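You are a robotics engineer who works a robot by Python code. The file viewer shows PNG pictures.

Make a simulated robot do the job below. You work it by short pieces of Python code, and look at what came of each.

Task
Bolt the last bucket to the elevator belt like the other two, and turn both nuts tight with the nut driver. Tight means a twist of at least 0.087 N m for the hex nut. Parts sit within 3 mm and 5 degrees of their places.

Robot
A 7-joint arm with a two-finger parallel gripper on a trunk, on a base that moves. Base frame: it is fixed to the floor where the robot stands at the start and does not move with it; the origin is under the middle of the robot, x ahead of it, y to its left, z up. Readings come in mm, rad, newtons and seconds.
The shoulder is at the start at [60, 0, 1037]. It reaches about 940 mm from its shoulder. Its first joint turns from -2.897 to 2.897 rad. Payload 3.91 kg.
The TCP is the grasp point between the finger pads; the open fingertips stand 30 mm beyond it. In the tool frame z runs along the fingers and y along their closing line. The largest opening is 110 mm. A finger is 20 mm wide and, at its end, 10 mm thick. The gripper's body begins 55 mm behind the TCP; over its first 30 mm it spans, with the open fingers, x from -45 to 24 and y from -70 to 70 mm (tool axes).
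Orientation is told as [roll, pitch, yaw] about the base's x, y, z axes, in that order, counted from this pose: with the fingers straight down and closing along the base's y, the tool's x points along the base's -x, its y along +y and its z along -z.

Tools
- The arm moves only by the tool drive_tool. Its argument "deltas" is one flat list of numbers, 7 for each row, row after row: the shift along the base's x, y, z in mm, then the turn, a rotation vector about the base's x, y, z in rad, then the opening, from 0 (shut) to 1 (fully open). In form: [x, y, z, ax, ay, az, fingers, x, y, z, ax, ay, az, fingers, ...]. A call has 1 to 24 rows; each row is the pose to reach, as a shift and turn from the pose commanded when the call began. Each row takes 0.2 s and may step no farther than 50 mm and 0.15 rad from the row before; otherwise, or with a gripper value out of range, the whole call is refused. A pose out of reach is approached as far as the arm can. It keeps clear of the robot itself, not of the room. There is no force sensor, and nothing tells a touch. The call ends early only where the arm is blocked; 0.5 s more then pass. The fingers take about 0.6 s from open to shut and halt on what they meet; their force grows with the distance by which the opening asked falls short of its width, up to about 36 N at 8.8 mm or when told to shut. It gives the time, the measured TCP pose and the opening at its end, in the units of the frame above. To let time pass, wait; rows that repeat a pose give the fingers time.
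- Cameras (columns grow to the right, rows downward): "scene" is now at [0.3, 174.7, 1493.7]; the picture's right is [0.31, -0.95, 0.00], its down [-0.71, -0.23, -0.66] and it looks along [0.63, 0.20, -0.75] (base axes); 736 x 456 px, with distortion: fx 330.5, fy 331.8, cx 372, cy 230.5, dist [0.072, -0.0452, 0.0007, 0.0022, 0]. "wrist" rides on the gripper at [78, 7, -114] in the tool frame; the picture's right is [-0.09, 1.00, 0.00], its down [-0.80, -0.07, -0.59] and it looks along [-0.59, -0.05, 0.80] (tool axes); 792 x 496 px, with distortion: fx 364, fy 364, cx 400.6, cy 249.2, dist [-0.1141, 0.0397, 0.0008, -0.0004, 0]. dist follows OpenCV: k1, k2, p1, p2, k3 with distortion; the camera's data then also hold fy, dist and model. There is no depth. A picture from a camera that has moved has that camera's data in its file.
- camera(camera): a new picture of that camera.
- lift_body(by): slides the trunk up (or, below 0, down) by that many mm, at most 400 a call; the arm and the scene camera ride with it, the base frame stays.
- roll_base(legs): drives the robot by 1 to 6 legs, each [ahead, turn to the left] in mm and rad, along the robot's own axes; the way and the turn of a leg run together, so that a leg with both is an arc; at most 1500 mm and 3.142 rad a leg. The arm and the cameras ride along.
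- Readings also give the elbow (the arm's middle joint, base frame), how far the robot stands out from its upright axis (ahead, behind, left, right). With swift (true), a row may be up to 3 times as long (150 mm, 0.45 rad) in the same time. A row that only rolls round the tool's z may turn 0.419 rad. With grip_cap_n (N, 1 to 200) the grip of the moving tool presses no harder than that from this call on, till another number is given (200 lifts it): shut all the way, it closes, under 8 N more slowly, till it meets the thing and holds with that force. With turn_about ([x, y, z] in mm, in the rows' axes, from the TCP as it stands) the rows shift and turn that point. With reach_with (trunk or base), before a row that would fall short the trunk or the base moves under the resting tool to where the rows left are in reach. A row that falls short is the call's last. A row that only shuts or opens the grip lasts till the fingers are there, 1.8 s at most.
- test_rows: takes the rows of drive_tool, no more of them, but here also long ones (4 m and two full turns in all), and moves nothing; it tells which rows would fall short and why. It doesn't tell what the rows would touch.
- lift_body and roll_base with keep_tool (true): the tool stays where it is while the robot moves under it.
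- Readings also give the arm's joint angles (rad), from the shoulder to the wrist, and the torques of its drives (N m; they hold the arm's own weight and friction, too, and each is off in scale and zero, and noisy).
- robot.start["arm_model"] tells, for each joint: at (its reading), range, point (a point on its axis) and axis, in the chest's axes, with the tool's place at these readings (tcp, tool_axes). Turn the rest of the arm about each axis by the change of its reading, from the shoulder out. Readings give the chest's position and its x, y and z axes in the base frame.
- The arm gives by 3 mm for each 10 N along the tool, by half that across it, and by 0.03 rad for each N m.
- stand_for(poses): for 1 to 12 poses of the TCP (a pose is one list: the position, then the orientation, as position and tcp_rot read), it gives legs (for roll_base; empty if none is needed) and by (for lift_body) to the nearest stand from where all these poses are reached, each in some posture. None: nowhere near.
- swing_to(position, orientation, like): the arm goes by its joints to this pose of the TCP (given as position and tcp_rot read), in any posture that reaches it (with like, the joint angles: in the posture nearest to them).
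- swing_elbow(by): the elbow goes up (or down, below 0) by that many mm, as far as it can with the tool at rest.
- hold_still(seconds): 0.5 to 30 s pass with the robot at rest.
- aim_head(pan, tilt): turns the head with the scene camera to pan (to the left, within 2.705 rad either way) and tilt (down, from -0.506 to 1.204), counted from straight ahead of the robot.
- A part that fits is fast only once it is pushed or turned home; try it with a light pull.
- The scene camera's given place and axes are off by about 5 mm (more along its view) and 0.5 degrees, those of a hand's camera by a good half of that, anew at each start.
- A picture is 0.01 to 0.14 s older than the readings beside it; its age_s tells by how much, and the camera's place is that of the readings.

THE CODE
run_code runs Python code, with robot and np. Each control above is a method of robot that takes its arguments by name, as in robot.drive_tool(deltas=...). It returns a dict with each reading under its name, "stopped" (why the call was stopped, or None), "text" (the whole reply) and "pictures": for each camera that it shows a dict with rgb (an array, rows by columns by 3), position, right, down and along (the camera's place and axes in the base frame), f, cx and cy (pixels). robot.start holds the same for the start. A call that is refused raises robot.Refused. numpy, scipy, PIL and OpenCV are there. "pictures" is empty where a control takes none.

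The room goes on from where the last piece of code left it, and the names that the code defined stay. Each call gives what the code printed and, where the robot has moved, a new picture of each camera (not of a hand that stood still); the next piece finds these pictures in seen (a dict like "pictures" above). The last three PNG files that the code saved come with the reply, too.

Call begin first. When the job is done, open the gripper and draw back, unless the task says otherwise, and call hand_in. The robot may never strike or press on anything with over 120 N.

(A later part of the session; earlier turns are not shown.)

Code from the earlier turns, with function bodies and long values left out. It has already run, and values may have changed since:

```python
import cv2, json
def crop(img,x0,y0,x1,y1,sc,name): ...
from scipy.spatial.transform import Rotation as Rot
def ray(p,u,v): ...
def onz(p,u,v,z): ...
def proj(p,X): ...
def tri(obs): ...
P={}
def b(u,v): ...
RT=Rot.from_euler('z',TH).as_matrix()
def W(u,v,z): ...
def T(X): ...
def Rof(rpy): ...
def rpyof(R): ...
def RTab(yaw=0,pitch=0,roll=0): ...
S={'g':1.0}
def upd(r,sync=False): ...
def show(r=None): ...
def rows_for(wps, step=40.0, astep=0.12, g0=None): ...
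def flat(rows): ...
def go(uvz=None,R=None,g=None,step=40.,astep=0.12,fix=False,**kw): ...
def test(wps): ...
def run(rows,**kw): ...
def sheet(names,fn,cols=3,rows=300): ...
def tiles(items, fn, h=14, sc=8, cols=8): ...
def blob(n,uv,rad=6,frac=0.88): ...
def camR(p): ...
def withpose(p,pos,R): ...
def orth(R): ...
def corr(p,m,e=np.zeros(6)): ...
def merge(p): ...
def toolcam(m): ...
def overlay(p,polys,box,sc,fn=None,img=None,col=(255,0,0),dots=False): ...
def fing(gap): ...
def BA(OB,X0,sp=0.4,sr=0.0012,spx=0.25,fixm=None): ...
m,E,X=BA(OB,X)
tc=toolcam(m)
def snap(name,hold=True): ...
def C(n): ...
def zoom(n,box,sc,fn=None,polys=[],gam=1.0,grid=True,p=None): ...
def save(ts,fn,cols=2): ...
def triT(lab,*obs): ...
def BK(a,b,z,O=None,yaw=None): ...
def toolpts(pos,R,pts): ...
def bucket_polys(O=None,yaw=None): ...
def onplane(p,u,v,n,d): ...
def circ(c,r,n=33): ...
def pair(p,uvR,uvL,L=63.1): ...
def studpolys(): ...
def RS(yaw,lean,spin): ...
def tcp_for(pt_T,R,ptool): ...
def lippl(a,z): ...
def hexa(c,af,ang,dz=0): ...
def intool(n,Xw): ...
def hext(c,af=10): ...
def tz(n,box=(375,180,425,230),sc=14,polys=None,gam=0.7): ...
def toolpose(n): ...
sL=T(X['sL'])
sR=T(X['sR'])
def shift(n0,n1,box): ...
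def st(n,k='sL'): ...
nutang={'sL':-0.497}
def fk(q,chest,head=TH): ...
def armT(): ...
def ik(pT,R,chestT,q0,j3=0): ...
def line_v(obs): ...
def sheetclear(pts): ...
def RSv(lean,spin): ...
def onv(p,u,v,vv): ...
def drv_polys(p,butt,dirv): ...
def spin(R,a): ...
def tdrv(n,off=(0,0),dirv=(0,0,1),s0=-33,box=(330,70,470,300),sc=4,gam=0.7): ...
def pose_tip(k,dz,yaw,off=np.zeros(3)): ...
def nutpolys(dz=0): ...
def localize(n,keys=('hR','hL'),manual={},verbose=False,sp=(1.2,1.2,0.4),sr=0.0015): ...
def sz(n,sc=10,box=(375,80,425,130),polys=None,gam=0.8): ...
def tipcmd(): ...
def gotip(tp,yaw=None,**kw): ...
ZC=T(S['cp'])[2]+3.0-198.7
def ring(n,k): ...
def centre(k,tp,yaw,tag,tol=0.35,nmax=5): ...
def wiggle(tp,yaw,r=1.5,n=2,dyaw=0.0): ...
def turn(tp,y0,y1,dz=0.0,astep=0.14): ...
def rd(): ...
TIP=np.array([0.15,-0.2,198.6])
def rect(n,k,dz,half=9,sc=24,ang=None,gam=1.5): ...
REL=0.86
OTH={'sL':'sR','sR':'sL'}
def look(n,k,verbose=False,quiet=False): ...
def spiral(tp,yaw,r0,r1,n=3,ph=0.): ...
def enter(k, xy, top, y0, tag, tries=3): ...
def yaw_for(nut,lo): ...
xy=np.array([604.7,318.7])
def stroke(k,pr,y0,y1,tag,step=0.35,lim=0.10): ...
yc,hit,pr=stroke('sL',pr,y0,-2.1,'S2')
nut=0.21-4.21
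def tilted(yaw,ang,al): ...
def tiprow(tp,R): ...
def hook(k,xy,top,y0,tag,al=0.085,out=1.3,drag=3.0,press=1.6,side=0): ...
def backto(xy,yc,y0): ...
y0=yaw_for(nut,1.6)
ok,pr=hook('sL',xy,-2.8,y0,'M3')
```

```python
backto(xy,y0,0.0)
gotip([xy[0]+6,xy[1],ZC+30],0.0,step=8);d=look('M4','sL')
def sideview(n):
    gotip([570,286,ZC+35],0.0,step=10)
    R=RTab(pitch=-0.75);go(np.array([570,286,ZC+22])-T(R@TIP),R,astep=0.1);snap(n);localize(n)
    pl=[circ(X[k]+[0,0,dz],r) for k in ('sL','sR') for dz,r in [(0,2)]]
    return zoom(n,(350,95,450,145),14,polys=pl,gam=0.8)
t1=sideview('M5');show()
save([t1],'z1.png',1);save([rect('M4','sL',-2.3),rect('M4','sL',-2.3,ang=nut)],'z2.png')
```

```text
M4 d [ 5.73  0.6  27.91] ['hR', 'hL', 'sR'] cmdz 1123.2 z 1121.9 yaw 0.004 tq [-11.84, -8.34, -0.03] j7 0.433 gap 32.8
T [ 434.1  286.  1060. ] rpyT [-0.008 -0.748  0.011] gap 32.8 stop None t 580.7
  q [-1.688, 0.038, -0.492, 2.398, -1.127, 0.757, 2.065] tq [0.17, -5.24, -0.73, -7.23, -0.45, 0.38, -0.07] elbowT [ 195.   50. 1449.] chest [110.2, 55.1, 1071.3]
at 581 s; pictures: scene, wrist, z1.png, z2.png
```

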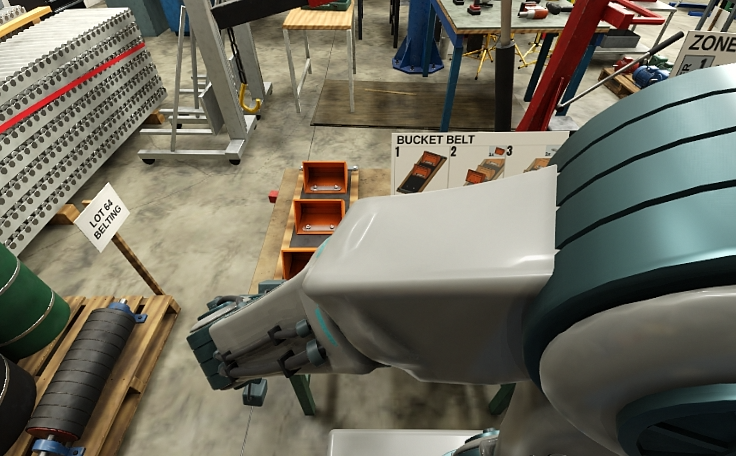

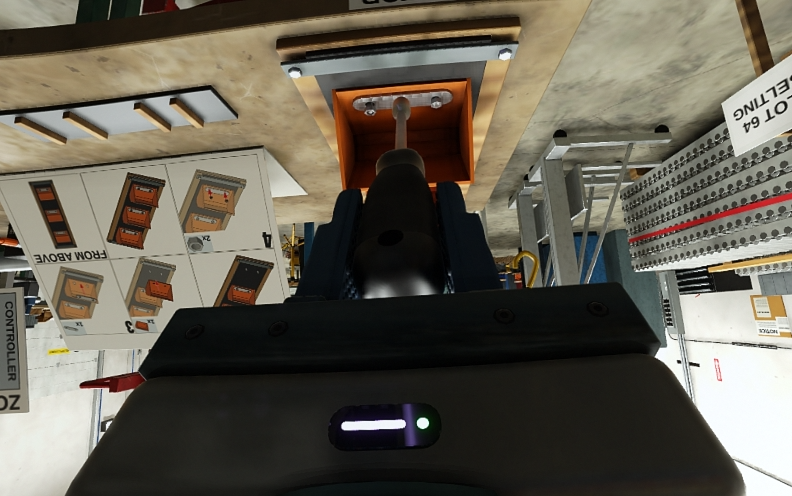

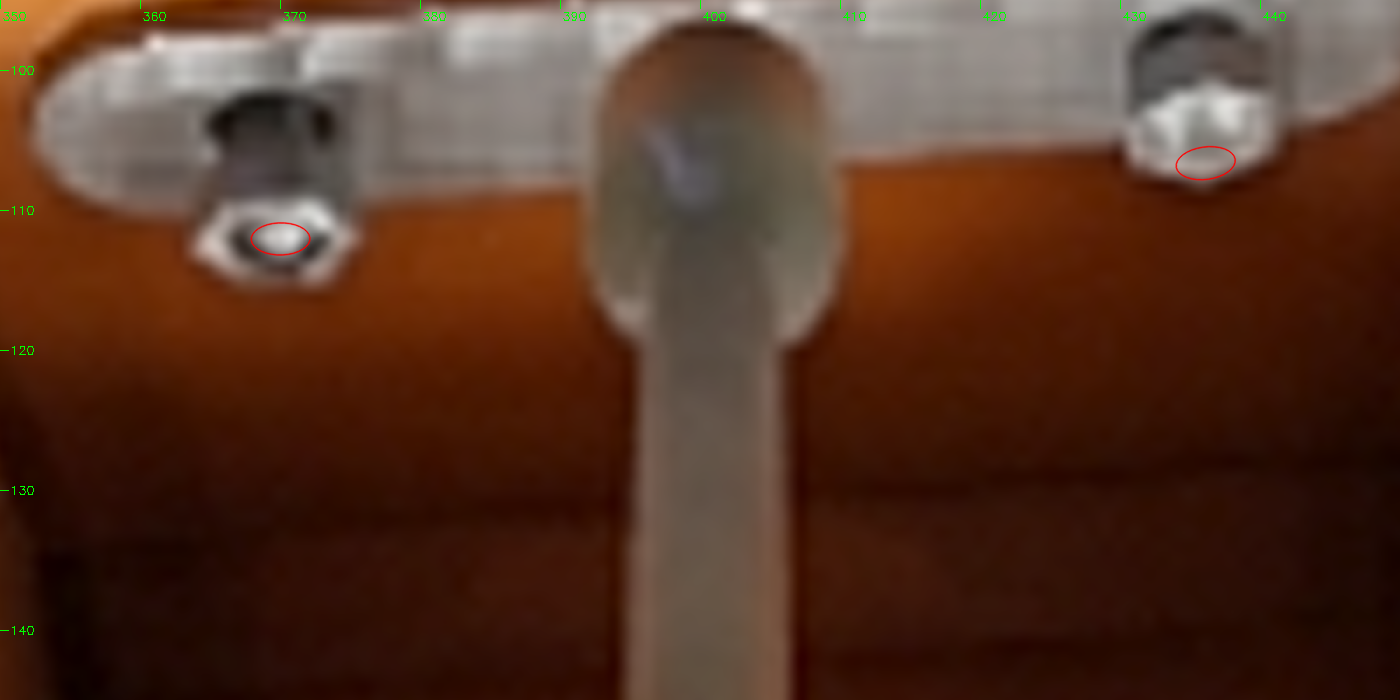

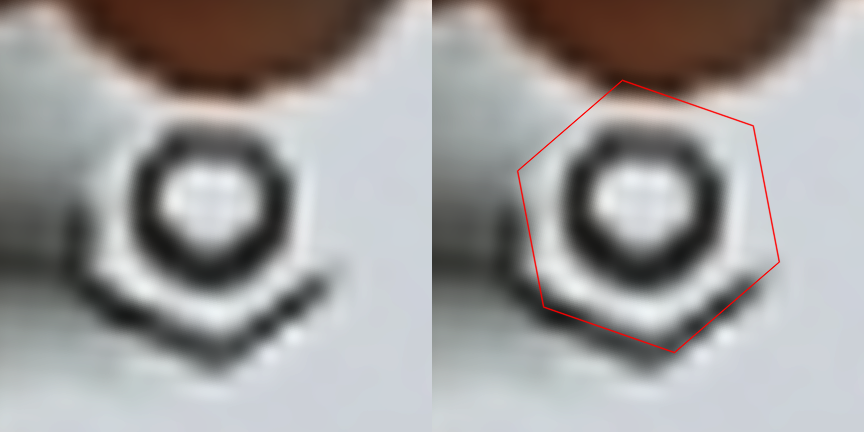

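```python
from scipy.ndimage import map_coordinates,gaussian_filter
def sil(tip,rs=7.45,rh=3.6):
    cam=tc['position'];ax=np.array([tip[0],tip[1],180.]);ax/=np.linalg.norm(ax)
    pts=[];nrm=[]
    v=cam-tip;v-=ax*(v@ax);v/=np.linalg.norm(v);w=np.cross(ax,v)
    for a in np.linspace(-1.45,1.45,21):
        n=np.cos(a)*v+np.sin(a)*w;pts.append(tip+rs*n);nrm.append(n)
    for s_ in (1,-1):
        for l in np.linspace(2,21,6): pts.append(tip-ax*l+s_*rs*w);nrm.append(s_*w)
        for l in np.linspace(50,80,5): pts.append(tip-ax*l+s_*rh*w);nrm.append(s_*w)
    pts=np.array(pts);uv=proj(tc,pts);n2=proj(tc,pts+0.1*np.array(nrm))-uv
    return uv,n2/np.linalg.norm(n2,axis=1)[:,None]
def track(n,rs=7.45):
    im=P[n]['rgb'][70:160,370:432].astype(np.float32)**0.5
    gx=np.stack([gaussian_filter(im[...,c],0.6,order=(0,1)) for c in range(3)]);gy=np.stack([gaussian_filter(im[...,c],0.6,order=(1,0)) for c in range(3)])
    def sc(x,y):
        uv,nn=sil(np.array([x,y,198.6]),rs);co=[uv[:,1]-70,uv[:,0]-370]
        g=np.array([map_coordinates(gx[c],co,order=1)*nn[:,0]+map_coordinates(gy[c],co,order=1)*nn[:,1] for c in range(3)])
        return np.mean(np.sqrt(np.linalg.norm(g,axis=0)))
    best=max((sc(x,y),x,y) for x in np.arange(-3,3.6,0.5) for y in np.arange(-2,2.1,0.5))
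    best=max((sc(x,y),x,y) for x in best[1]+np.arange(-.4,.41,0.1) for y in best[2]+np.arange(-.4,.41,0.1))
    return np.array([best[1],best[2],198.6]),best[0]
print([(rs,round(track('e14',rs)[1],3)) for rs in (7.1,7.3,7.5,7.7)])
for n in ['e14','L1','L2','L6','L10','L16','L21_5','L23','L24_2','L25','M1c_3','M1p','M1s0','M1s1','M1s2','M2','M3c1','M3p','M3d','M3u','M3r','M4','M5']:
    t_,s_=track(n);print(n,t_[:2].round(1),round(s_,2),'stud-tip',(intool(n,X['sL'])-t_).round(2))
def nutangle(n,k,dz):
    p=C(n);g=p['rgb'].astype(np.float32).mean(2);c=X[k]+[0,0,dz];toc=(p['position']-c)[:2];toc/=np.linalg.norm(toc);best=[]
    for a in np.arange(0,np.pi/3,0.01):
      for ox in (-0.4,0,0.4):
       for oy in (-0.4,0,0.4):
        h=hexa(c+[ox,oy,-2.5],10,a);pts=[]
        for i in range(6):
            mid=(h[i]+h[i+1])/2-(c+[ox,oy,0]);w_=mid[:2]@toc/5
            if w_>0.25: pts+=[(h[i]*(1-t)+h[i+1]*t,1.) for t in np.linspace(0.1,0.9,7)]
        uv=proj(p,np.array([q[0] for q in pts]));val=map_coordinates(g,[uv[:,1],uv[:,0]],order=1)
        best.append((val.mean(),a))
    return round(min(best)[1],3)
print([(n,nutangle(n,k,dz)) for n,k,dz in [('L8','sL',-.3),('L12','sL',-.4),('L16','sL',-.4),('L25','sL',-2.2),('M4','sL',-2.7),('L8','sR',-.2),('L25','sR',-.2),('M4','sR',-.2)]])
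```

```text
[(7.1, np.float64(1.699)), (7.3, np.float64(1.71)), (7.5, np.float64(1.692)), (7.7, np.float64(1.651))]
e14 [0.1 0.1] 1.7 stud-tip [-35.38 173.7  117.64]
L1 [0.1 0.2] 1.79 stud-tip [ 1.2  -0.14 27.58]
L2 [0.2 0.1] 1.88 stud-tip [ 0.9  -0.89  3.18]
L6 [0.2 0.1] 1.91 stud-tip [ 0.36 -0.59 -0.4 ]
L10 [0.1 0.1] 1.94 stud-tip [ 0.26 -0.52 -0.3 ]
L16 [-0.2 -0. ] 1.53 stud-tip [ 6.93 -0.01 30.  ]
L21_5 [-0.2 -0.1] 1.9 stud-tip [ 0.5   1.03 -1.04]
L23 [-0.6 -0.3] 1.89 stud-tip [ 0.9   0.11 -5.59]
L24_2 [-0.4 -0.3] 2.04 stud-tip [ 0.78  0.16 -9.91]
L25 [-0.3 -0.1] 1.58 stud-tip [ 6.53  0.35 28.49]
M1c_3 [-0.3 -0.3] 1.76 stud-tip [ 0.54 -0.29  1.06]
M1p [-0.3 -0.3] 1.77 stud-tip [ 0.02 -0.36 -2.08]
M1s0 [0.6 0.1] 1.8 stud-tip [ 0.07 -0.52 -2.32]
M1s1 [-0.2 -0. ] 1.78 stud-tip [ 0.13 -0.69 -1.85]
M1s2 [1.1 0.7] 1.78 stud-tip [ 0.09 -0.41 -2.1 ]
M2 [0.6 0.4] 1.97 stud-tip [-0.17 -0.47 -2.8 ]
M3c1 [0.6 0.4] 1.45 stud-tip [-0.29 -1.47  0.74]
M3p [0.6 0.4] 1.84 stud-tip [-0.59 -1.77 -2.45]
M3d [0.6 0.4] 1.85 stud-tip [-0.42 -1.15 -2.64]
M3u [0.6 0.4] 1.84 stud-tip [-0.64 -0.39 -2.2 ]
M3r [0.6 0.4] 1.84 stud-tip [-0.56 -0.34 -2.1 ]
M4 [0.5 0.5] 1.64 stud-tip [ 5.38 -0.1  27.91]
M5 [0.7 0.3] 1.68 stud-tip [-13.68  32.04  37.9 ]
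[('L8', np.float64(0.66)), ('L12', np.float64(0.03)), ('L16', np.float64(0.07)), ('L25', np.float64(0.1)), ('M4', np.float64(0.05)), ('L8', np.float64(0.44)), ('L25', np.float64(0.54)), ('M4', np.float64(0.54))]
at 581 s; pictures: none, as the robot has not moved
```

```python
go(g=0,grip_cap_n=200)
_look=look
def look(n,k,verbose=False,quiet=False):
    global TIP
    _look(n,k,verbose,True);t_,s_=track(n)
    S['tipnow']=t_+[0.25,0,0];d=intool(n,X[k])-S['tipnow'];r=S['r']
    if not quiet: print(n,'d',d.round(2),'tip',S['tipnow'][:2].round(1),'cmdz %.1f z %.1f yaw %.3f'%(T(S['cp'])[2],P[n]['tp'][2],rpyof(RT.T@S['R'])[2]),'tq',[r['joint torques'][i] for i in (1,3,6)],'j7',r['joint angles'][6],'gap',r['finger_gap'])
    return d
ZC+=1.2;TIP=np.array([0.85,0.4,198.6])
gotip([575,286,ZC+35],0.0,step=10,astep=0.1)
r=robot.swing_elbow(by=80);print(r['joint angles'])
gotip([xy[0],xy[1],ZC+20],0.0,step=10)
def frict(k,xy,top,y0,y1,tag,yc):
    tp=tipcmd();gotip([tp[0],tp[1],max(tp[2],ZC+4)],step=2.5);turn([xy[0],xy[1],ZC+4],yc,y0)
    base=centre(k,[xy[0],xy[1],ZC+1.5],y0,tag+'c',tol=0.45,nmax=3)
    pr=np.array([base[0],base[1],ZC+top-2.0]);gotip(pr,step=1.5);look(tag+'p',k)
    y,hit,pr=stroke(k,pr,y0,y1,tag);d=look(tag+'e',k);return y,hit,pr,d
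yc,hit,pr,d=frict('sL',xy,-2.7,2.15,-2.1,'N1',0.0)
```

```text
[-0.86, 0.298, -0.281, 1.656, 0.089, 1.194, 0.55]
N1c_0 d [0.13 0.88 1.43] tip [1.  0.1] cmdz 1095.9 z 1094.8 yaw 2.148 tq [-12.89, -8.79, -0.01] j7 -1.433 gap 32.5
N1c_1 d [ 0.35 -0.36  1.65] tip [1.  0.1] cmdz 1095.9 z 1094.7 yaw 2.148 tq [-12.65, -8.62, -0.05] j7 -1.433 gap 32.5
N1c_2 d [0.21 0.06 1.8 ] tip [1.  0.1] cmdz 1095.9 z 1095.1 yaw 2.148 tq [-12.35, -8.74, 0.0] j7 -1.433 gap 32.5
N1p d [ 0.4   0.27 -2.64] tip [1.  0.1] cmdz 1089.7 z 1090.4 yaw 2.148 tq [-11.33, -7.28, -0.01] j7 -1.431 gap 32.5
N1 1.80 1090.4 -6.7 0.00 | 1.45 1090.3 -6.3 -0.03 | 1.10 1090.2 -6.4 -0.03 | 0.75 1090.1 -6.0 0.03 | 0.40 1090.0 -6.7 0.01 | 0.05 1089.9 -6.5 -0.01 | -0.30 1090.8 -6.0 -0.06 | -0.65 1090.7 -6.4 -0.03 | -1.00 1087.6 -8.1 0.00 | -1.35 1087.9 -8.2 -0.03 | -1.70 1087.8 -7.2 -0.04 | -2.05 1086.4 -8.0 -0.06 | -2.10 1087.0 -7.4 -0.01
N1e d [ 0.66  0.19 -7.21] tip [0.8 0.2] cmdz 1089.0 z 1086.3 yaw -2.096 tq [-11.92, -7.56, -0.05] j7 2.484 gap 32.5
at 610 s; pictures: scene, wrist
```

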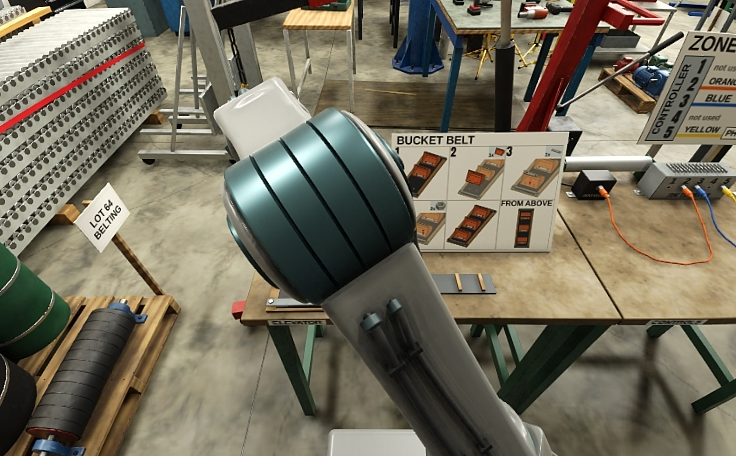

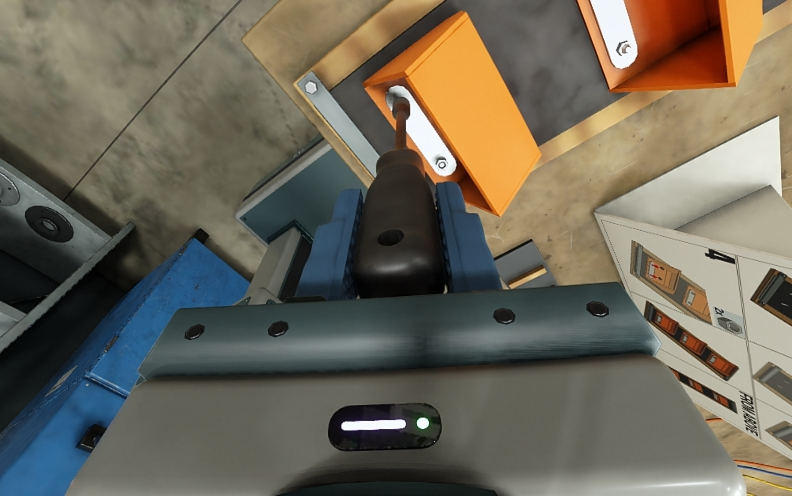

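```python
print(S['r']['chest position'])
def stroke(k,pr,y0,y1,tag,step=0.35,lim=0.10,top=None):
    pr=np.array(pr,float);y=y0;hit=False;log=[];inn=pr[2]<ZC-6.5
    while y>y1+1e-6:
        dy=min(step,y-y1);dz=0 if inn else -dy/(2*np.pi)
        r=turn(pr,y,y-dy,dz);pr=pr+[0,0,dz];y-=dy;tq=r['joint torques'];z=T(S['pos'])[2]
        log.append((y,z,tq[3],tq[6]))
        if r['stopped'] or abs(tq[6]+0.04)>lim: hit=True;break
    print(tag,' | '.join('%.2f %.1f %.1f %.2f'%l for l in log));return y,hit,pr
def frict(k,xy,top,y0,y1,tag,yc,step=0.35):
    global ZC
    tp=tipcmd();gotip([tp[0],tp[1],max(tp[2],ZC+4)],step=2.5);turn([xy[0],xy[1],ZC+4],yc,y0)
    base=centre(k,[xy[0],xy[1],ZC+2],y0,tag+'c',tol=0.45,nmax=3)
    d=look(tag+'z',k,quiet=True);ZC+=0.7*(2-d[2])
    pr=np.array([base[0],base[1],ZC+top-2.3]);gotip(pr,step=1.5);d=look(tag+'p',k)
    if d[2]<top-1.5: print('in at once')
    y,hit,pr=stroke(k,pr,y0,y1,tag,step=step);d=look(tag+'e',k);return y,hit,pr,d
yc,hit,pr,d=frict('sL',xy,-3.4,-2.1+4*np.pi/3+0.03,-2.1,'N2',yc,step=0.28);print(hit,ZC)
```

```text
[109.8, 54.7, 1074.5]
N2c_0 d [-0.35  0.29  1.74] tip [1.  0.1] cmdz 1096.4 z 1095.1 yaw 2.121 tq [-12.77, -8.54, -0.02] j7 -1.412 gap 32.5
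N2c_1 d [-0.39  0.31  1.74] tip [1.  0.1] cmdz 1096.4 z 1095.1 yaw 2.121 tq [-12.54, -8.51, -0.05] j7 -1.412 gap 32.5
N2c_2 d [-0.32  0.33  1.74] tip [1.  0.1] cmdz 1096.4 z 1095.1 yaw 2.121 tq [-12.78, -8.36, -0.03] j7 -1.412 gap 32.5
N2p d [ 0.48  0.29 -5.35] tip [1.  0.1] cmdz 1088.8 z 1088.0 yaw 2.121 tq [-12.85, -8.83, -0.04] j7 -1.41 gap 32.5
in at once
N2 1.84 1088.2 -7.8 -0.05 | 1.56 1087.4 -8.9 0.00 | 1.28 1087.6 -8.0 -0.05 | 1.00 1088.3 -7.5 -0.07 | 0.72 1087.1 -8.1 -0.01 | 0.44 1087.3 -8.3 0.00 | 0.16 1087.6 -8.3 -0.07 | -0.12 1088.3 -7.4 -0.07 | -0.40 1088.3 -7.6 0.00 | -0.68 1088.4 -7.0 -0.06 | -0.96 1087.4 -7.3 -0.06 | -1.24 1086.9 -6.8 0.02 | -1.52 1087.0 -8.3 -0.06 | -1.80 1087.5 -7.1 -0.05 | -2.08 1087.4 -8.5 -0.04 | -2.10 1087.5 -7.4 -0.07
N2e d [ 0.35  0.12 -6.96] tip [0.6 0.1] cmdz 1088.2 z 1086.5 yaw -2.092 tq [-12.02, -7.0, -0.02] j7 2.478 gap 32.5
False 895.9436125110636
at 638 s; pictures: scene, wrist
```

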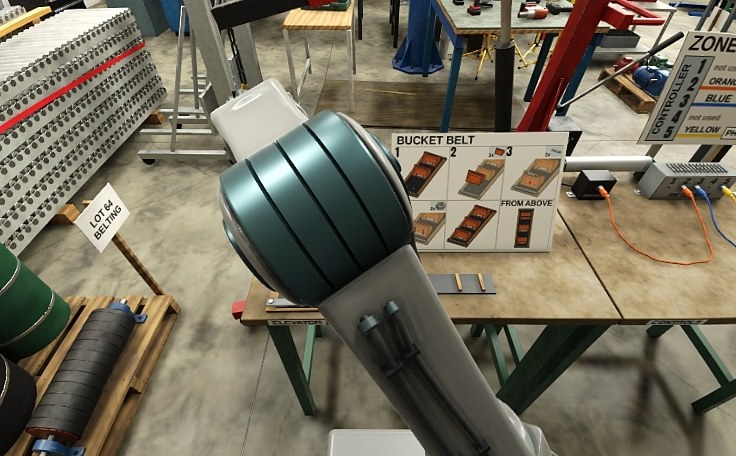

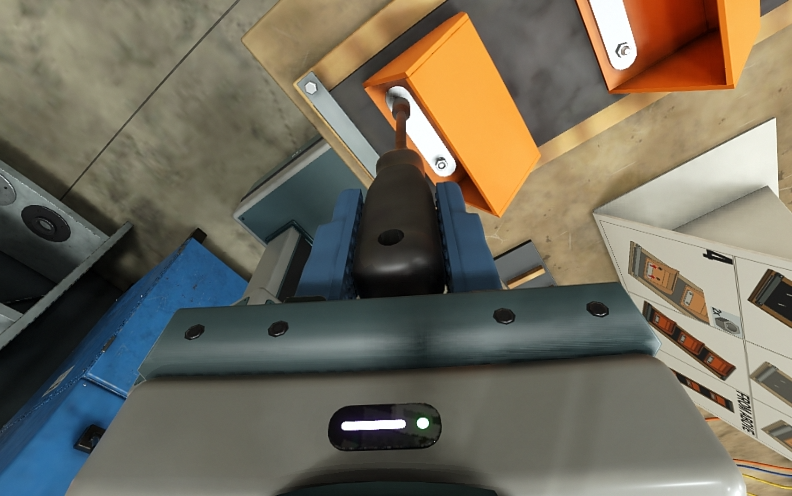

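```python
BIAS=np.array([0.4,0.2,0])
def centre(k,tp,yaw,tag,tol=0.35,nmax=5):
    tp=np.array(tp,float)
    for i in range(nmax):
        gotip(tp,yaw,step=8);d=look('%s_%d'%(tag,i),k)-BIAS
        if np.hypot(*d[:2])<tol or i==nmax-1: break
        tp=tp+T(S['cR']@[d[0],d[1],0])*0.7
    return tipcmd()
def reenter(k,xy,top,y0,tag,yc):
    global ZC
    tp=tipcmd();gotip([tp[0],tp[1],max(tp[2],ZC+4)],step=2.5);turn([xy[0],xy[1],ZC+4],yc,y0)
    base=centre(k,[xy[0],xy[1],ZC+2],y0,tag+'c',tol=0.45,nmax=4)
    d=look(tag+'z',k,quiet=True);ZC+=0.7*(2-d[2])
    pr=np.array([base[0],base[1],ZC+top-2.5]);gotip(pr,step=1.5);d=look(tag+'p',k)
    inn=d[2]<top-1.4
    if inn: pr[2]=ZC-8.0;gotip(pr,step=1.5);d=look(tag+'in',k)
    return inn,pr
def fine(pr,y0,y1,step=0.07,lim=0.13):
    y=y0;log=[];hit=False
    while y>y1+1e-6:
        dy=min(step,y-y1);r=turn(pr,y,y-dy);y-=dy;tq=r['joint torques'];log.append((y,T(S['pos'])[2],tq[6]))
        if r['stopped'] or abs(tq[6]+0.04)>lim: hit=True;break
    print(' | '.join('%.2f %.1f %.2f'%l for l in log));return y,hit
y0=-2.1+4*np.pi/3+0.03
inn,pr=reenter('sL',xy,-4.0,y0,'N3',yc);print(inn);yc=y0
if inn:
    go(g=0,grip_cap_n=15)
    yc,hit=fine(pr,y0,-2.1);look('N3e','sL');print(yc,hit)
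```

```text
N3c_0 d [-0.39 -0.25  3.05] tip [0.7 0.1] cmdz 1096.5 z 1096.4 yaw 2.126 tq [-12.75, -8.63, -0.04] j7 -1.421 gap 32.5
N3c_1 d [0.34 0.47 2.79] tip [0.9 0.1] cmdz 1096.5 z 1096.1 yaw 2.126 tq [-12.92, -8.62, -0.02] j7 -1.419 gap 32.5
N3p d [ 0.79  0.17 -7.36] tip [0.7 0.1] cmdz 1087.5 z 1086.0 yaw 2.126 tq [-12.92, -8.98, -0.05] j7 -1.417 gap 32.5
N3in d [ 0.79 -0.1  -7.6 ] tip [0.7 0.1] cmdz 1086.0 z 1085.5 yaw 2.126 tq [-13.02, -8.59, -0.04] j7 -1.417 gap 32.5
True
2.05 1085.3 -0.03 | 1.98 1085.5 0.00 | 1.91 1085.6 -0.02 | 1.84 1085.6 -0.04 | 1.77 1085.4 -0.03 | 1.70 1085.4 0.00 | 1.63 1085.1 -0.03 | 1.56 1085.1 -0.07 | 1.49 1085.2 0.01 | 1.42 1084.8 0.01 | 1.35 1084.8 -0.06 | 1.28 1084.7 -0.04 | 1.21 1085.7 -0.01 | 1.14 1085.7 -0.03 | 1.07 1085.4 0.02 | 1.00 1084.8 -0.04 | 0.93 1085.8 -0.02 | 0.86 1085.8 0.01 | 0.79 1085.0 0.01 | 0.72 1085.2 -0.09 | 0.65 1085.3 -0.07 | 0.58 1085.4 -0.04 | 0.51 1086.4 -0.02 | 0.44 1086.5 -0.03 | 0.37 1086.7 -0.02 | 0.30 1086.5 -0.06 | 0.23 1084.5 -0.08 | 0.16 1084.5 -0.01 | 0.09 1084.7 0.02 | 0.02 1084.8 -0.07 | -0.05 1084.8 -0.03 | -0.12 1084.9 -0.08 | -0.19 1085.8 -0.09 | -0.26 1085.8 -0.03 | -0.33 1085.7 -0.08 | -0.40 1085.7 -0.07 | -0.47 1084.5 -0.04 | -0.54 1085.0 -0.04 | -0.61 1085.8 -0.04 | -0.68 1084.9 -0.11 | -0.75 1084.9 -0.01 | -0.82 1084.7 -0.01 | -0.89 1085.0 -0.01 | -0.96 1084.9 0.00 | -1.03 1085.3 -0.07 | -1.10 1085.1 0.00 | -1.17 1084.3 -0.08 | -1.24 1084.3 -0.04 | -1.31 1084.6 -0.06 | -1.38 1085.2 -0.03 | -1.45 1085.2 -0.01 | -1.52 1085.0 -0.05 | -1.59 1084.8 -0.01 | -1.66 1084.7 -0.02 | -1.73 1084.7 -0.05 | -1.80 1084.5 -0.09 | -1.87 1084.9 -0.03 | -1.94 1084.7 -0.04 | -2.01 1084.6 -0.02 | -2.08 1084.7 -0.04 | -2.10 1084.4 -0.03
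N3e d [ 0.38  0.31 -8.97] tip [0.5 0.3] cmdz 1086.0 z 1084.5 yaw -2.092 tq [-12.72, -8.31, -0.02] j7 2.459 gap 32.9
-2.1 False
at 689 s; pictures: scene, wrist
```

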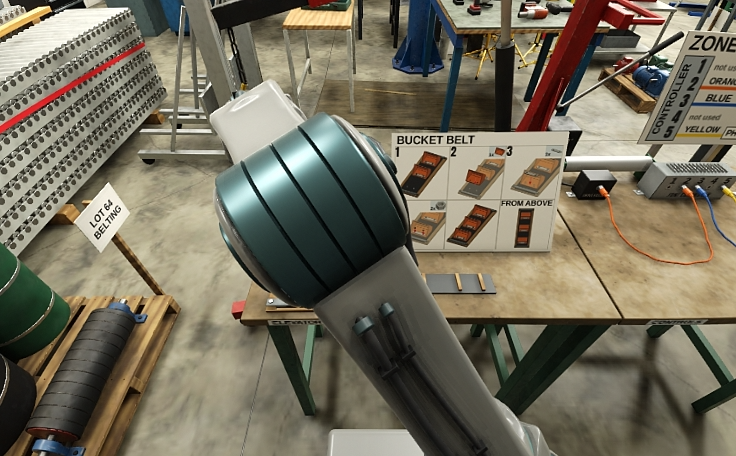

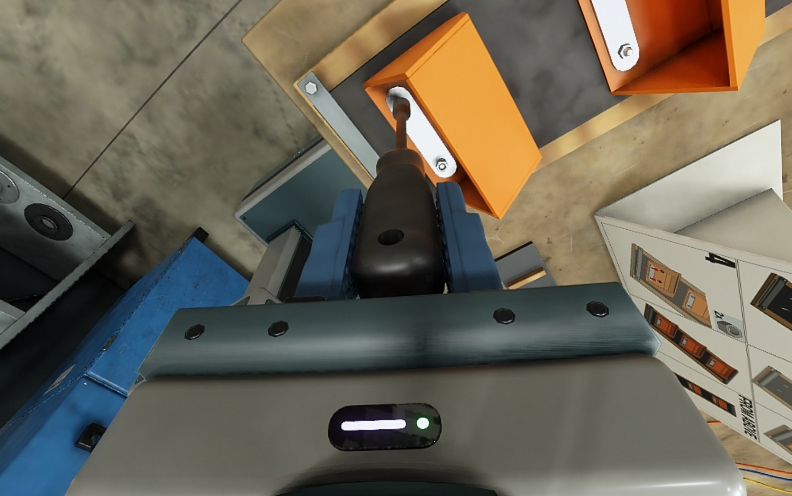

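```python
def holepos(n):
    g=P[n]['rgb'][222:256,368:420].astype(np.float32).mean(2);g=gaussian_filter(g,0.8)
    th=(np.percentile(g,8)+np.median(g))/2;mk=(g<th).astype(np.uint8);mk=cv2.morphologyEx(mk,cv2.MORPH_OPEN,np.ones((5,5)))
    nl,lb,st_,ce=cv2.connectedComponentsWithStats(mk)
    if nl<2: return None
    i=1+np.argmin(np.abs(st_[1:,4]-320)+10*np.linalg.norm(ce[1:]-[22,15],axis=1));return (ce[i]+[368,222]).round(1)
print([(n,holepos(n)) for n in ('L23','M2','N1e','N2e','N3e')])
inn,pr=reenter('sL',xy,-4.4,y0,'N4',yc);print(inn);yc=y0
if inn:
    yc,hit=fine(pr,y0,-2.1);look('N4e','sL');print(yc,hit,holepos('N4e'))
```

```text
[('L23', array([389.1, 237.3])), ('M2', array([389.6, 237.9])), ('N1e', array([390. , 237.6])), ('N2e', array([390.2, 237.4])), ('N3e', array([390.2, 237.3]))]
N4c_0 d [-0.12 -0.57  2.49] tip [1.3 0.6] cmdz 1096.0 z 1095.8 yaw 2.120 tq [-12.98, -8.79, -0.03] j7 -1.429 gap 32.9
N4c_1 d [-0.05 -0.52  2.6 ] tip [1.3 0.6] cmdz 1096.0 z 1095.9 yaw 2.120 tq [-12.72, -8.63, -0.05] j7 -1.429 gap 32.9
N4c_2 d [-0.27  0.55  1.88] tip [1.2 0.6] cmdz 1096.0 z 1095.2 yaw 2.120 tq [-13.03, -8.63, -0.03] j7 -1.429 gap 32.9
N4c_3 d [ 0.39 -0.09  1.41] tip [1.3 0.6] cmdz 1096.0 z 1094.7 yaw 2.120 tq [-12.43, -8.78, 0.02] j7 -1.428 gap 32.9
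N4p d [ 0.39  0.38 -6.04] tip [1.2 0.6] cmdz 1087.5 z 1087.3 yaw 2.120 tq [-13.19, -8.36, -0.02] j7 -1.428 gap 32.9
N4in d [ 0.47  0.39 -8.01] tip [1.2 0.6] cmdz 1086.4 z 1085.3 yaw 2.120 tq [-12.87, -8.69, -0.01] j7 -1.426 gap 32.9
True
2.05 1085.5 -0.01 | 1.98 1085.3 -0.03 | 1.91 1085.1 -0.02 | 1.84 1085.1 -0.06 | 1.77 1084.9 -0.03 | 1.70 1084.9 -0.01 | 1.63 1085.2 -0.07 | 1.56 1085.3 -0.02 | 1.49 1086.1 -0.07 | 1.42 1086.4 -0.07 | 1.35 1086.1 0.00 | 1.28 1086.0 -0.03 | 1.21 1085.9 0.00 | 1.14 1085.8 -0.07 | 1.07 1085.7 -0.04 | 1.00 1085.3 -0.01 | 0.93 1087.0 -0.01 | 0.86 1085.1 -0.04 | 0.79 1084.8 -0.02 | 0.72 1084.9 -0.09 | 0.65 1085.0 -0.07 | 0.58 1085.3 -0.09 | 0.51 1085.5 -0.01 | 0.44 1085.5 0.00 | 0.37 1085.1 -0.09 | 0.30 1085.1 -0.04 | 0.23 1085.0 0.00 | 0.16 1084.9 0.01 | 0.09 1085.1 -0.03 | 0.02 1085.1 0.05 | -0.05 1085.0 0.01 | -0.12 1084.5 0.06 | -0.19 1084.4 0.09 | -0.26 1084.4 0.05 | -0.33 1085.1 0.02 | -0.40 1085.1 0.03 | -0.47 1084.2 0.04 | -0.54 1084.1 0.10
N4e d [ 0.16 -0.47 -8.95] tip [0.3 0.3] cmdz 1086.4 z 1084.5 yaw -0.536 tq [-13.33, -9.17, 0.04] j7 1.038 gap 32.9
-0.541209795213611 True [391.2 237.7]
at 729 s; pictures: scene, wrist
```

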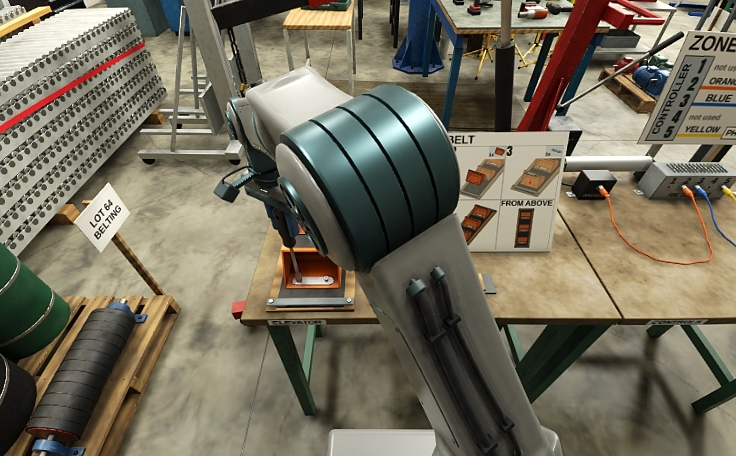

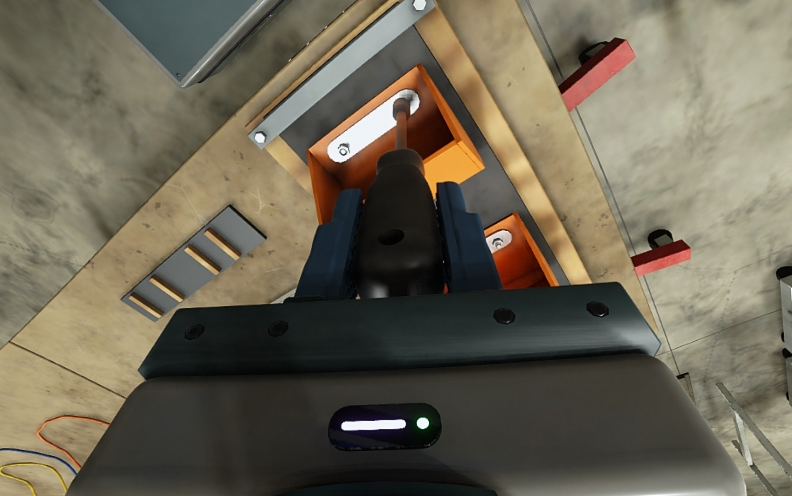

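```python
def tq7(n=6):
    v=[]
    for i in range(n): upd(robot.hold_still(seconds=0.5));v.append(S['r']['joint torques'][6])
    return np.mean(v),np.std(v)/np.sqrt(n)
go(g=0,grip_cap_n=25)
print('start',np.round(tq7(8),3))
for i in range(8):
    r=turn(pr,yc,yc-0.1);yc-=0.1;a,e_=tq7(6);d=look('N5_%d'%i,'sL',quiet=True)
    print('yaw %.2f (%.3f) tq %.3f+-%.3f first %.2f'%(yc,rpyof(RT.T@S['R'])[2],a+0.04,e_,r['joint torques'][6]+0.04),'d',d.round(1),holepos('N5_%d'%i),S['r']['finger_gap'])
    if a+0.04>0.2 or r['stopped']: break
```

```text
start [-0.004  0.009]
yaw -0.64 (-0.633) tq 0.052+-0.012 first 0.12 d [-0.1 -0.3 -8.4] [390.7 237.2] 32.5
yaw -0.74 (-0.735) tq 0.052+-0.022 first 0.16 d [ 0.2 -0.2 -8.1] [391.2 237.9] 32.5
yaw -0.84 (-0.831) tq 0.030+-0.014 first 0.15 d [-0.2 -0.3 -7.6] [391.  238.2] 32.5
yaw -0.94 (-0.938) tq 0.043+-0.021 first 0.18 d [ 0.3 -0.4 -7.4] [391.1 238.2] 32.5
yaw -1.04 (-1.039) tq 0.030+-0.020 first 0.10 d [ 0.2 -0.3 -7.3] [382.  238.8] 32.5
yaw -1.14 (-1.139) tq 0.042+-0.019 first 0.22 d [-0.1 -0.3 -7.6] [391.5 237.5] 32.5
yaw -1.24 (-1.236) tq 0.045+-0.019 first 0.09 d [ 0.7  0.  -7.7] [391.8 237.4] 32.5
yaw -1.34 (-1.337) tq 0.053+-0.020 first 0.17 d [ 0.5  0.3 -7.3] [391.6 237.4] 32.5
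at 771 s; pictures: scene, wrist
```

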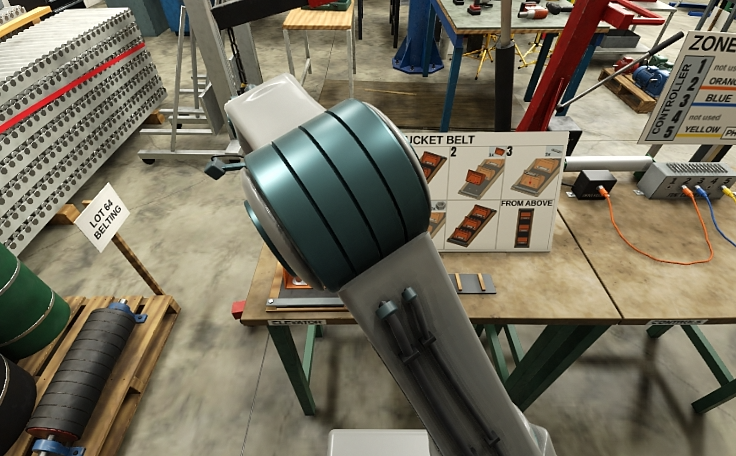

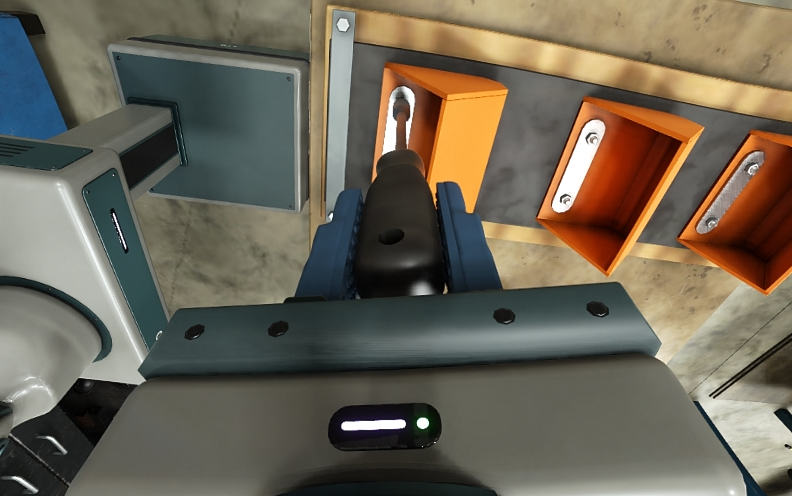

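```python
pr[2]-=1.0;gotip(pr);look('N6','sL')
def tighten(pr,yc,y1,step=0.05,target=0.22):
    v=[];log=[]
    while yc>y1+1e-6:
        r=turn(pr,yc,yc-step);yc-=step;v.append(r['joint torques'][6]+0.04);log.append('%.2f:%.2f'%(yc,v[-1]))
        if r['stopped'] or v[-1]>0.35 or (len(v)>=3 and np.mean(v[-3:])>target): break
    print(' '.join(log));return yc,v
yc,v=tighten(pr,yc,-2.1);look('N7','sL');print(holepos('N7'))
```

```text
N6 d [ 0.68 -0.02 -7.54] tip [-0.5  0.2] cmdz 1085.4 z 1085.8 yaw -1.337 tq [-12.15, -7.48, -0.03] j7 1.759 gap 32.5
-1.39:0.19 -1.44:0.25 -1.49:0.19 -1.54:0.16 -1.59:0.12 -1.64:0.18 -1.69:0.24 -1.74:0.29
N7 d [ 0.41 -0.   -8.38] tip [-0.4  0.2] cmdz 1085.4 z 1084.9 yaw -1.731 tq [-11.54, -7.42, 0.08] j7 2.119 gap 32.5
[391.5 236.9]
at 777 s; pictures: scene, wrist
```

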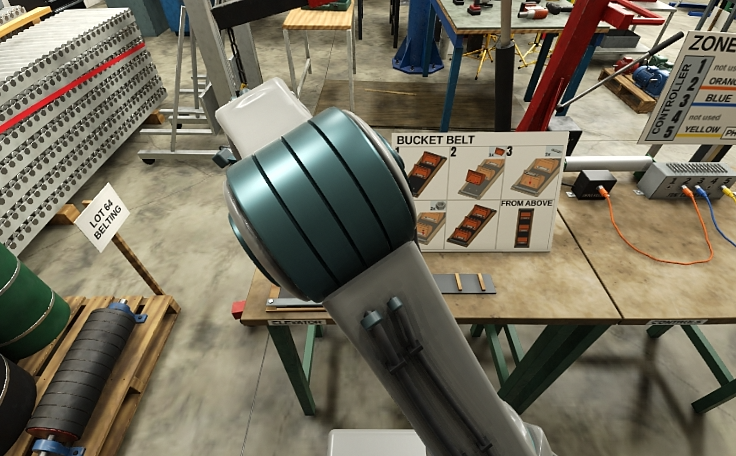

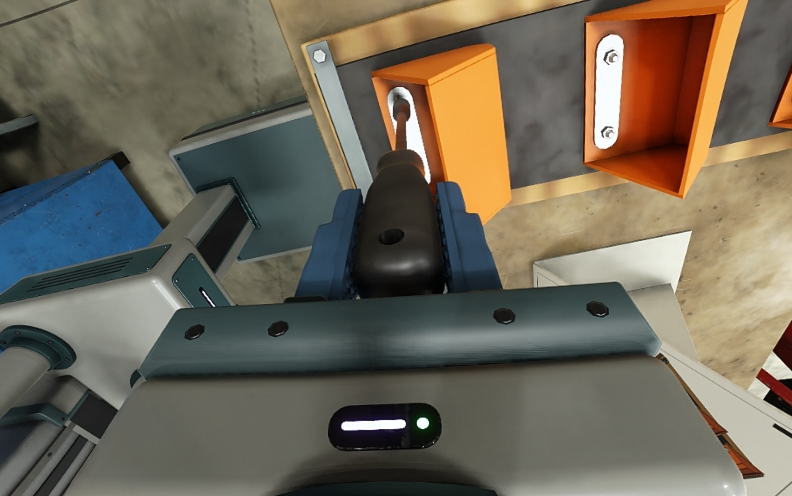

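```python
yL=yc
turn(pr,yc,yc+0.025);yc+=0.025;go(g=0,grip_cap_n=200)
gotip([pr[0],pr[1],ZC+5],step=2);turn([pr[0],pr[1],ZC+5],yc,0.0)
gotip([xy[0]+6,xy[1],ZC+30],0.0,step=8);d=look('N8','sL')
aL=nutangle('N8','sL',-4.6);print('left nut',aL,'rel',(yL-aL)%(np.pi/3))
xyR=xy+(sR-sL)[:2]
gotip([xyR[0]+6,xyR[1],ZC+30],0.0,step=10);d=look('N9','sR')
print('right nut',nutangle('N9','sR',-0.2),nutangle('N8','sR',-0.2))
print('left ring',[(n,(ring(n,'sL')[0]-proj(C(n),X['sL'])[0]).round(2),round(ring(n,'sL')[1],2)) for n in ('N8','N9')])
save([rect('N8','sL',-4.6),rect('N8','sL',-4.6,ang=aL),rect('N9','sR',-0.2),rect('N9','sR',-0.2,ang=nutang['sR'])],'z1.png',4)
```

```text
N8 d [ 6.95  1.81 28.51] tip [-0.3  0.3] cmdz 1124.4 z 1122.4 yaw 0.005 tq [-12.62, -8.8, -0.06] j7 0.525 gap 32.3
left nut 0.72 rel 0.6803828583761813
N9 d [ 6.16  0.99 30.29] tip [-0.2  0.3] cmdz 1124.4 z 1123.7 yaw 0.005 tq [-11.27, -8.56, -0.02] j7 0.431 gap 32.3
right nut 0.7 0.45
left ring [('N8', array([ 0.33, -0.5 ]), 0.74), ('N9', array([0.17, 0.  ]), 0.59)]
at 787 s; pictures: scene, wrist, z1.png
```

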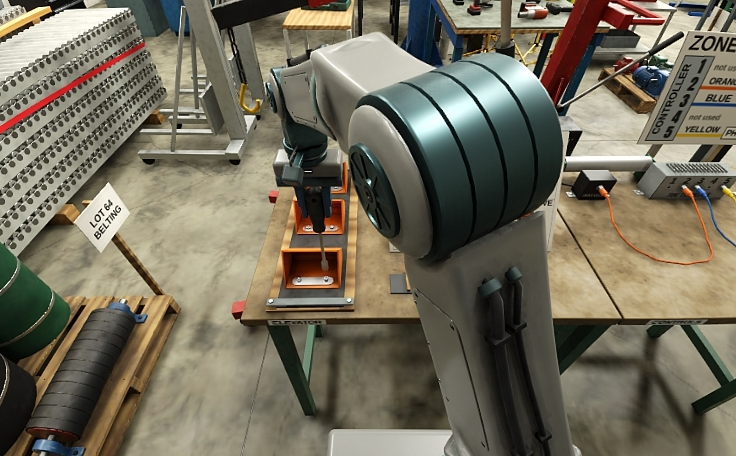

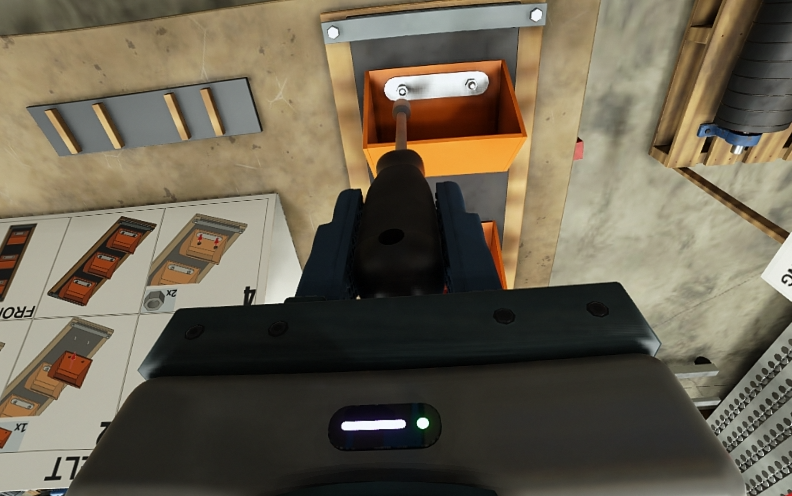

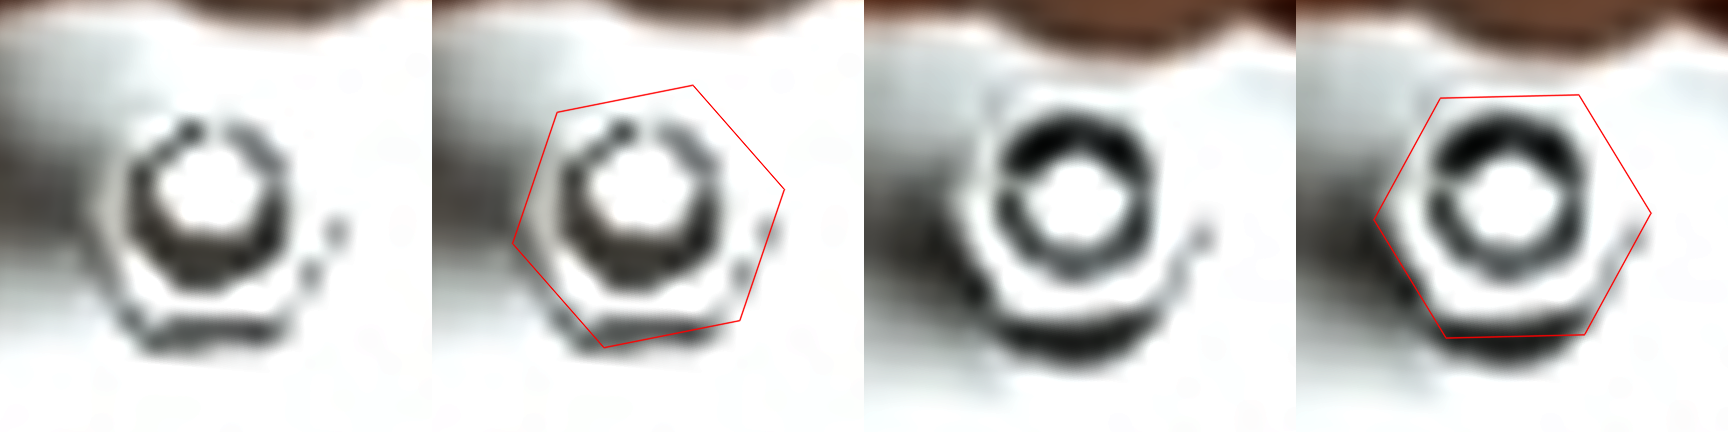

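```python
TIP=np.array([0.2,0.3,198.6])
gotip([xyR[0],xyR[1],ZC+10],0.0,step=8)
y0=0.34
inn,pr=reenter('sR',xyR,-0.1,y0,'R1',0.0);print(inn)
if inn: pr[2]=ZC-5;gotip(pr)
yc,hit,pr=stroke('sR',pr,y0,-2.1,'R1');d=look('R1e','sR')
```

```text
R1c_0 d [-0.29  0.3   1.2 ] tip [-0.3  0.3] cmdz 1096.4 z 1094.9 yaw 0.342 tq [-11.55, -8.63, -0.05] j7 0.122 gap 32.3
R1c_1 d [-0.28  0.3   1.2 ] tip [-0.3  0.3] cmdz 1096.4 z 1094.9 yaw 0.342 tq [-11.28, -8.59, -0.06] j7 0.122 gap 32.3
R1c_2 d [0.5  0.55 1.22] tip [0.1 0.3] cmdz 1096.4 z 1094.7 yaw 0.342 tq [-11.51, -8.33, -0.04] j7 0.12 gap 32.3
R1p d [ 0.53  0.34 -3.16] tip [-0.3  0.3] cmdz 1092.4 z 1090.5 yaw 0.342 tq [-11.06, -8.61, -0.05] j7 0.119 gap 32.3
R1in d [ 0.55  0.47 -8.23] tip [-0.3  0.2] cmdz 1087.0 z 1085.5 yaw 0.342 tq [-11.68, -8.54, -0.09] j7 0.119 gap 32.3
True
R1 -0.01 1088.6 -7.5 -0.03 | -0.36 1088.5 -8.8 -0.05 | -0.71 1088.8 -8.4 -0.01 | -1.06 1089.3 -8.8 -0.04 | -1.41 1088.7 -8.1 -0.02 | -1.76 1088.4 -9.3 -0.05 | -2.10 1088.2 -8.6 -0.09
R1e d [ 0.9  -0.22 -4.21] tip [-0.4  0.2] cmdz 1089.6 z 1089.0 yaw -2.090 tq [-11.22, -8.21, -0.06] j7 2.36 gap 32.3
at 805 s; pictures: scene, wrist
```

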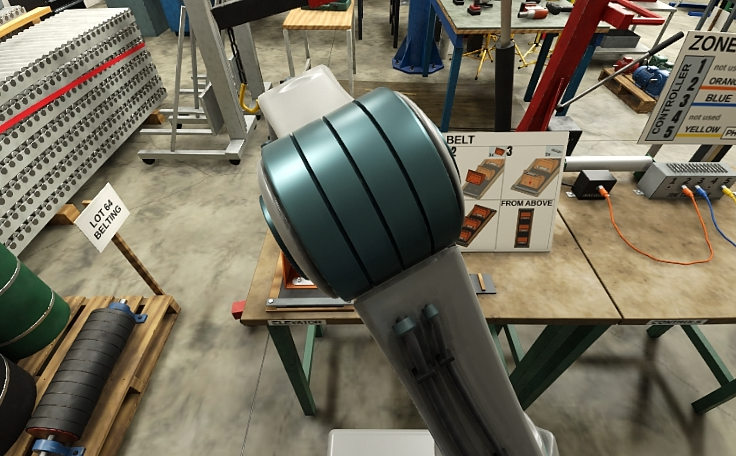

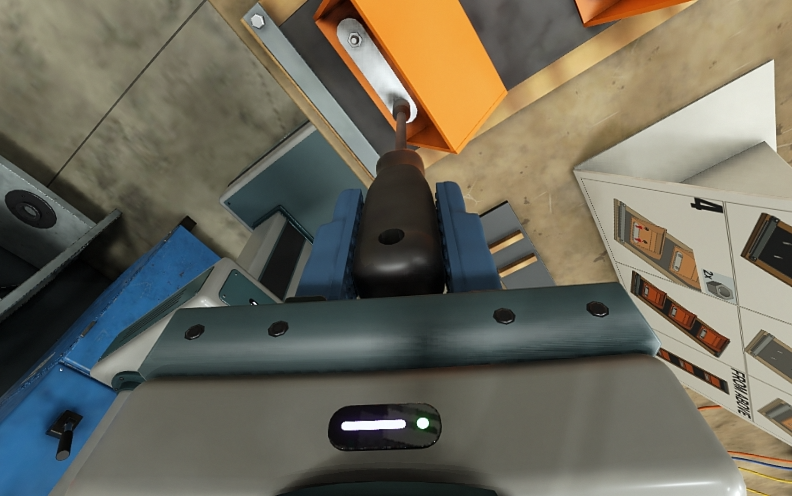

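```python
tot=2.44;y0=-2.1+4*np.pi/3+0.03;hit=False
for j in range(3):
    top=-0.1-tot/(2*np.pi)
    inn,pr=reenter('sR',xyR,top,y0,'R2_%d'%j,yc);yc=y0;print('in',inn)
    if not inn: break
    pr[2]=ZC+max(top-5,-8);gotip(pr)
    yc,hit,pr=stroke('sR',pr,y0,-2.1,'R2_%d'%j,step=0.42);tot+=y0-yc
    if hit: break
print(tot,hit)
```

```text
R2_0c_0 d [-0.25 -0.15  3.25] tip [-0.5  0.2] cmdz 1097.0 z 1096.5 yaw 2.121 tq [-11.65, -8.53, -0.01] j7 -1.573 gap 32.3
R2_0c_1 d [-0.2  -0.08  3.35] tip [-0.5  0.2] cmdz 1097.0 z 1096.6 yaw 2.121 tq [-11.36, -8.47, -0.04] j7 -1.573 gap 32.3
R2_0c_2 d [-0.19 -0.08  3.35] tip [-0.5  0.2] cmdz 1097.0 z 1096.6 yaw 2.121 tq [-11.61, -8.56, 0.02] j7 -1.573 gap 32.3
R2_0c_3 d [0.78 0.62 3.82] tip [-0.2  0.2] cmdz 1097.0 z 1096.9 yaw 2.121 tq [-11.55, -8.42, -0.07] j7 -1.571 gap 32.3
R2_0p d [1.02 0.86 0.08] tip [-0.4  0.2] cmdz 1090.7 z 1093.4 yaw 2.121 tq [-9.08, -6.1, -0.04] j7 -1.567 gap 32.3
in False
2.44 False
at 819 s; pictures: scene, wrist
```

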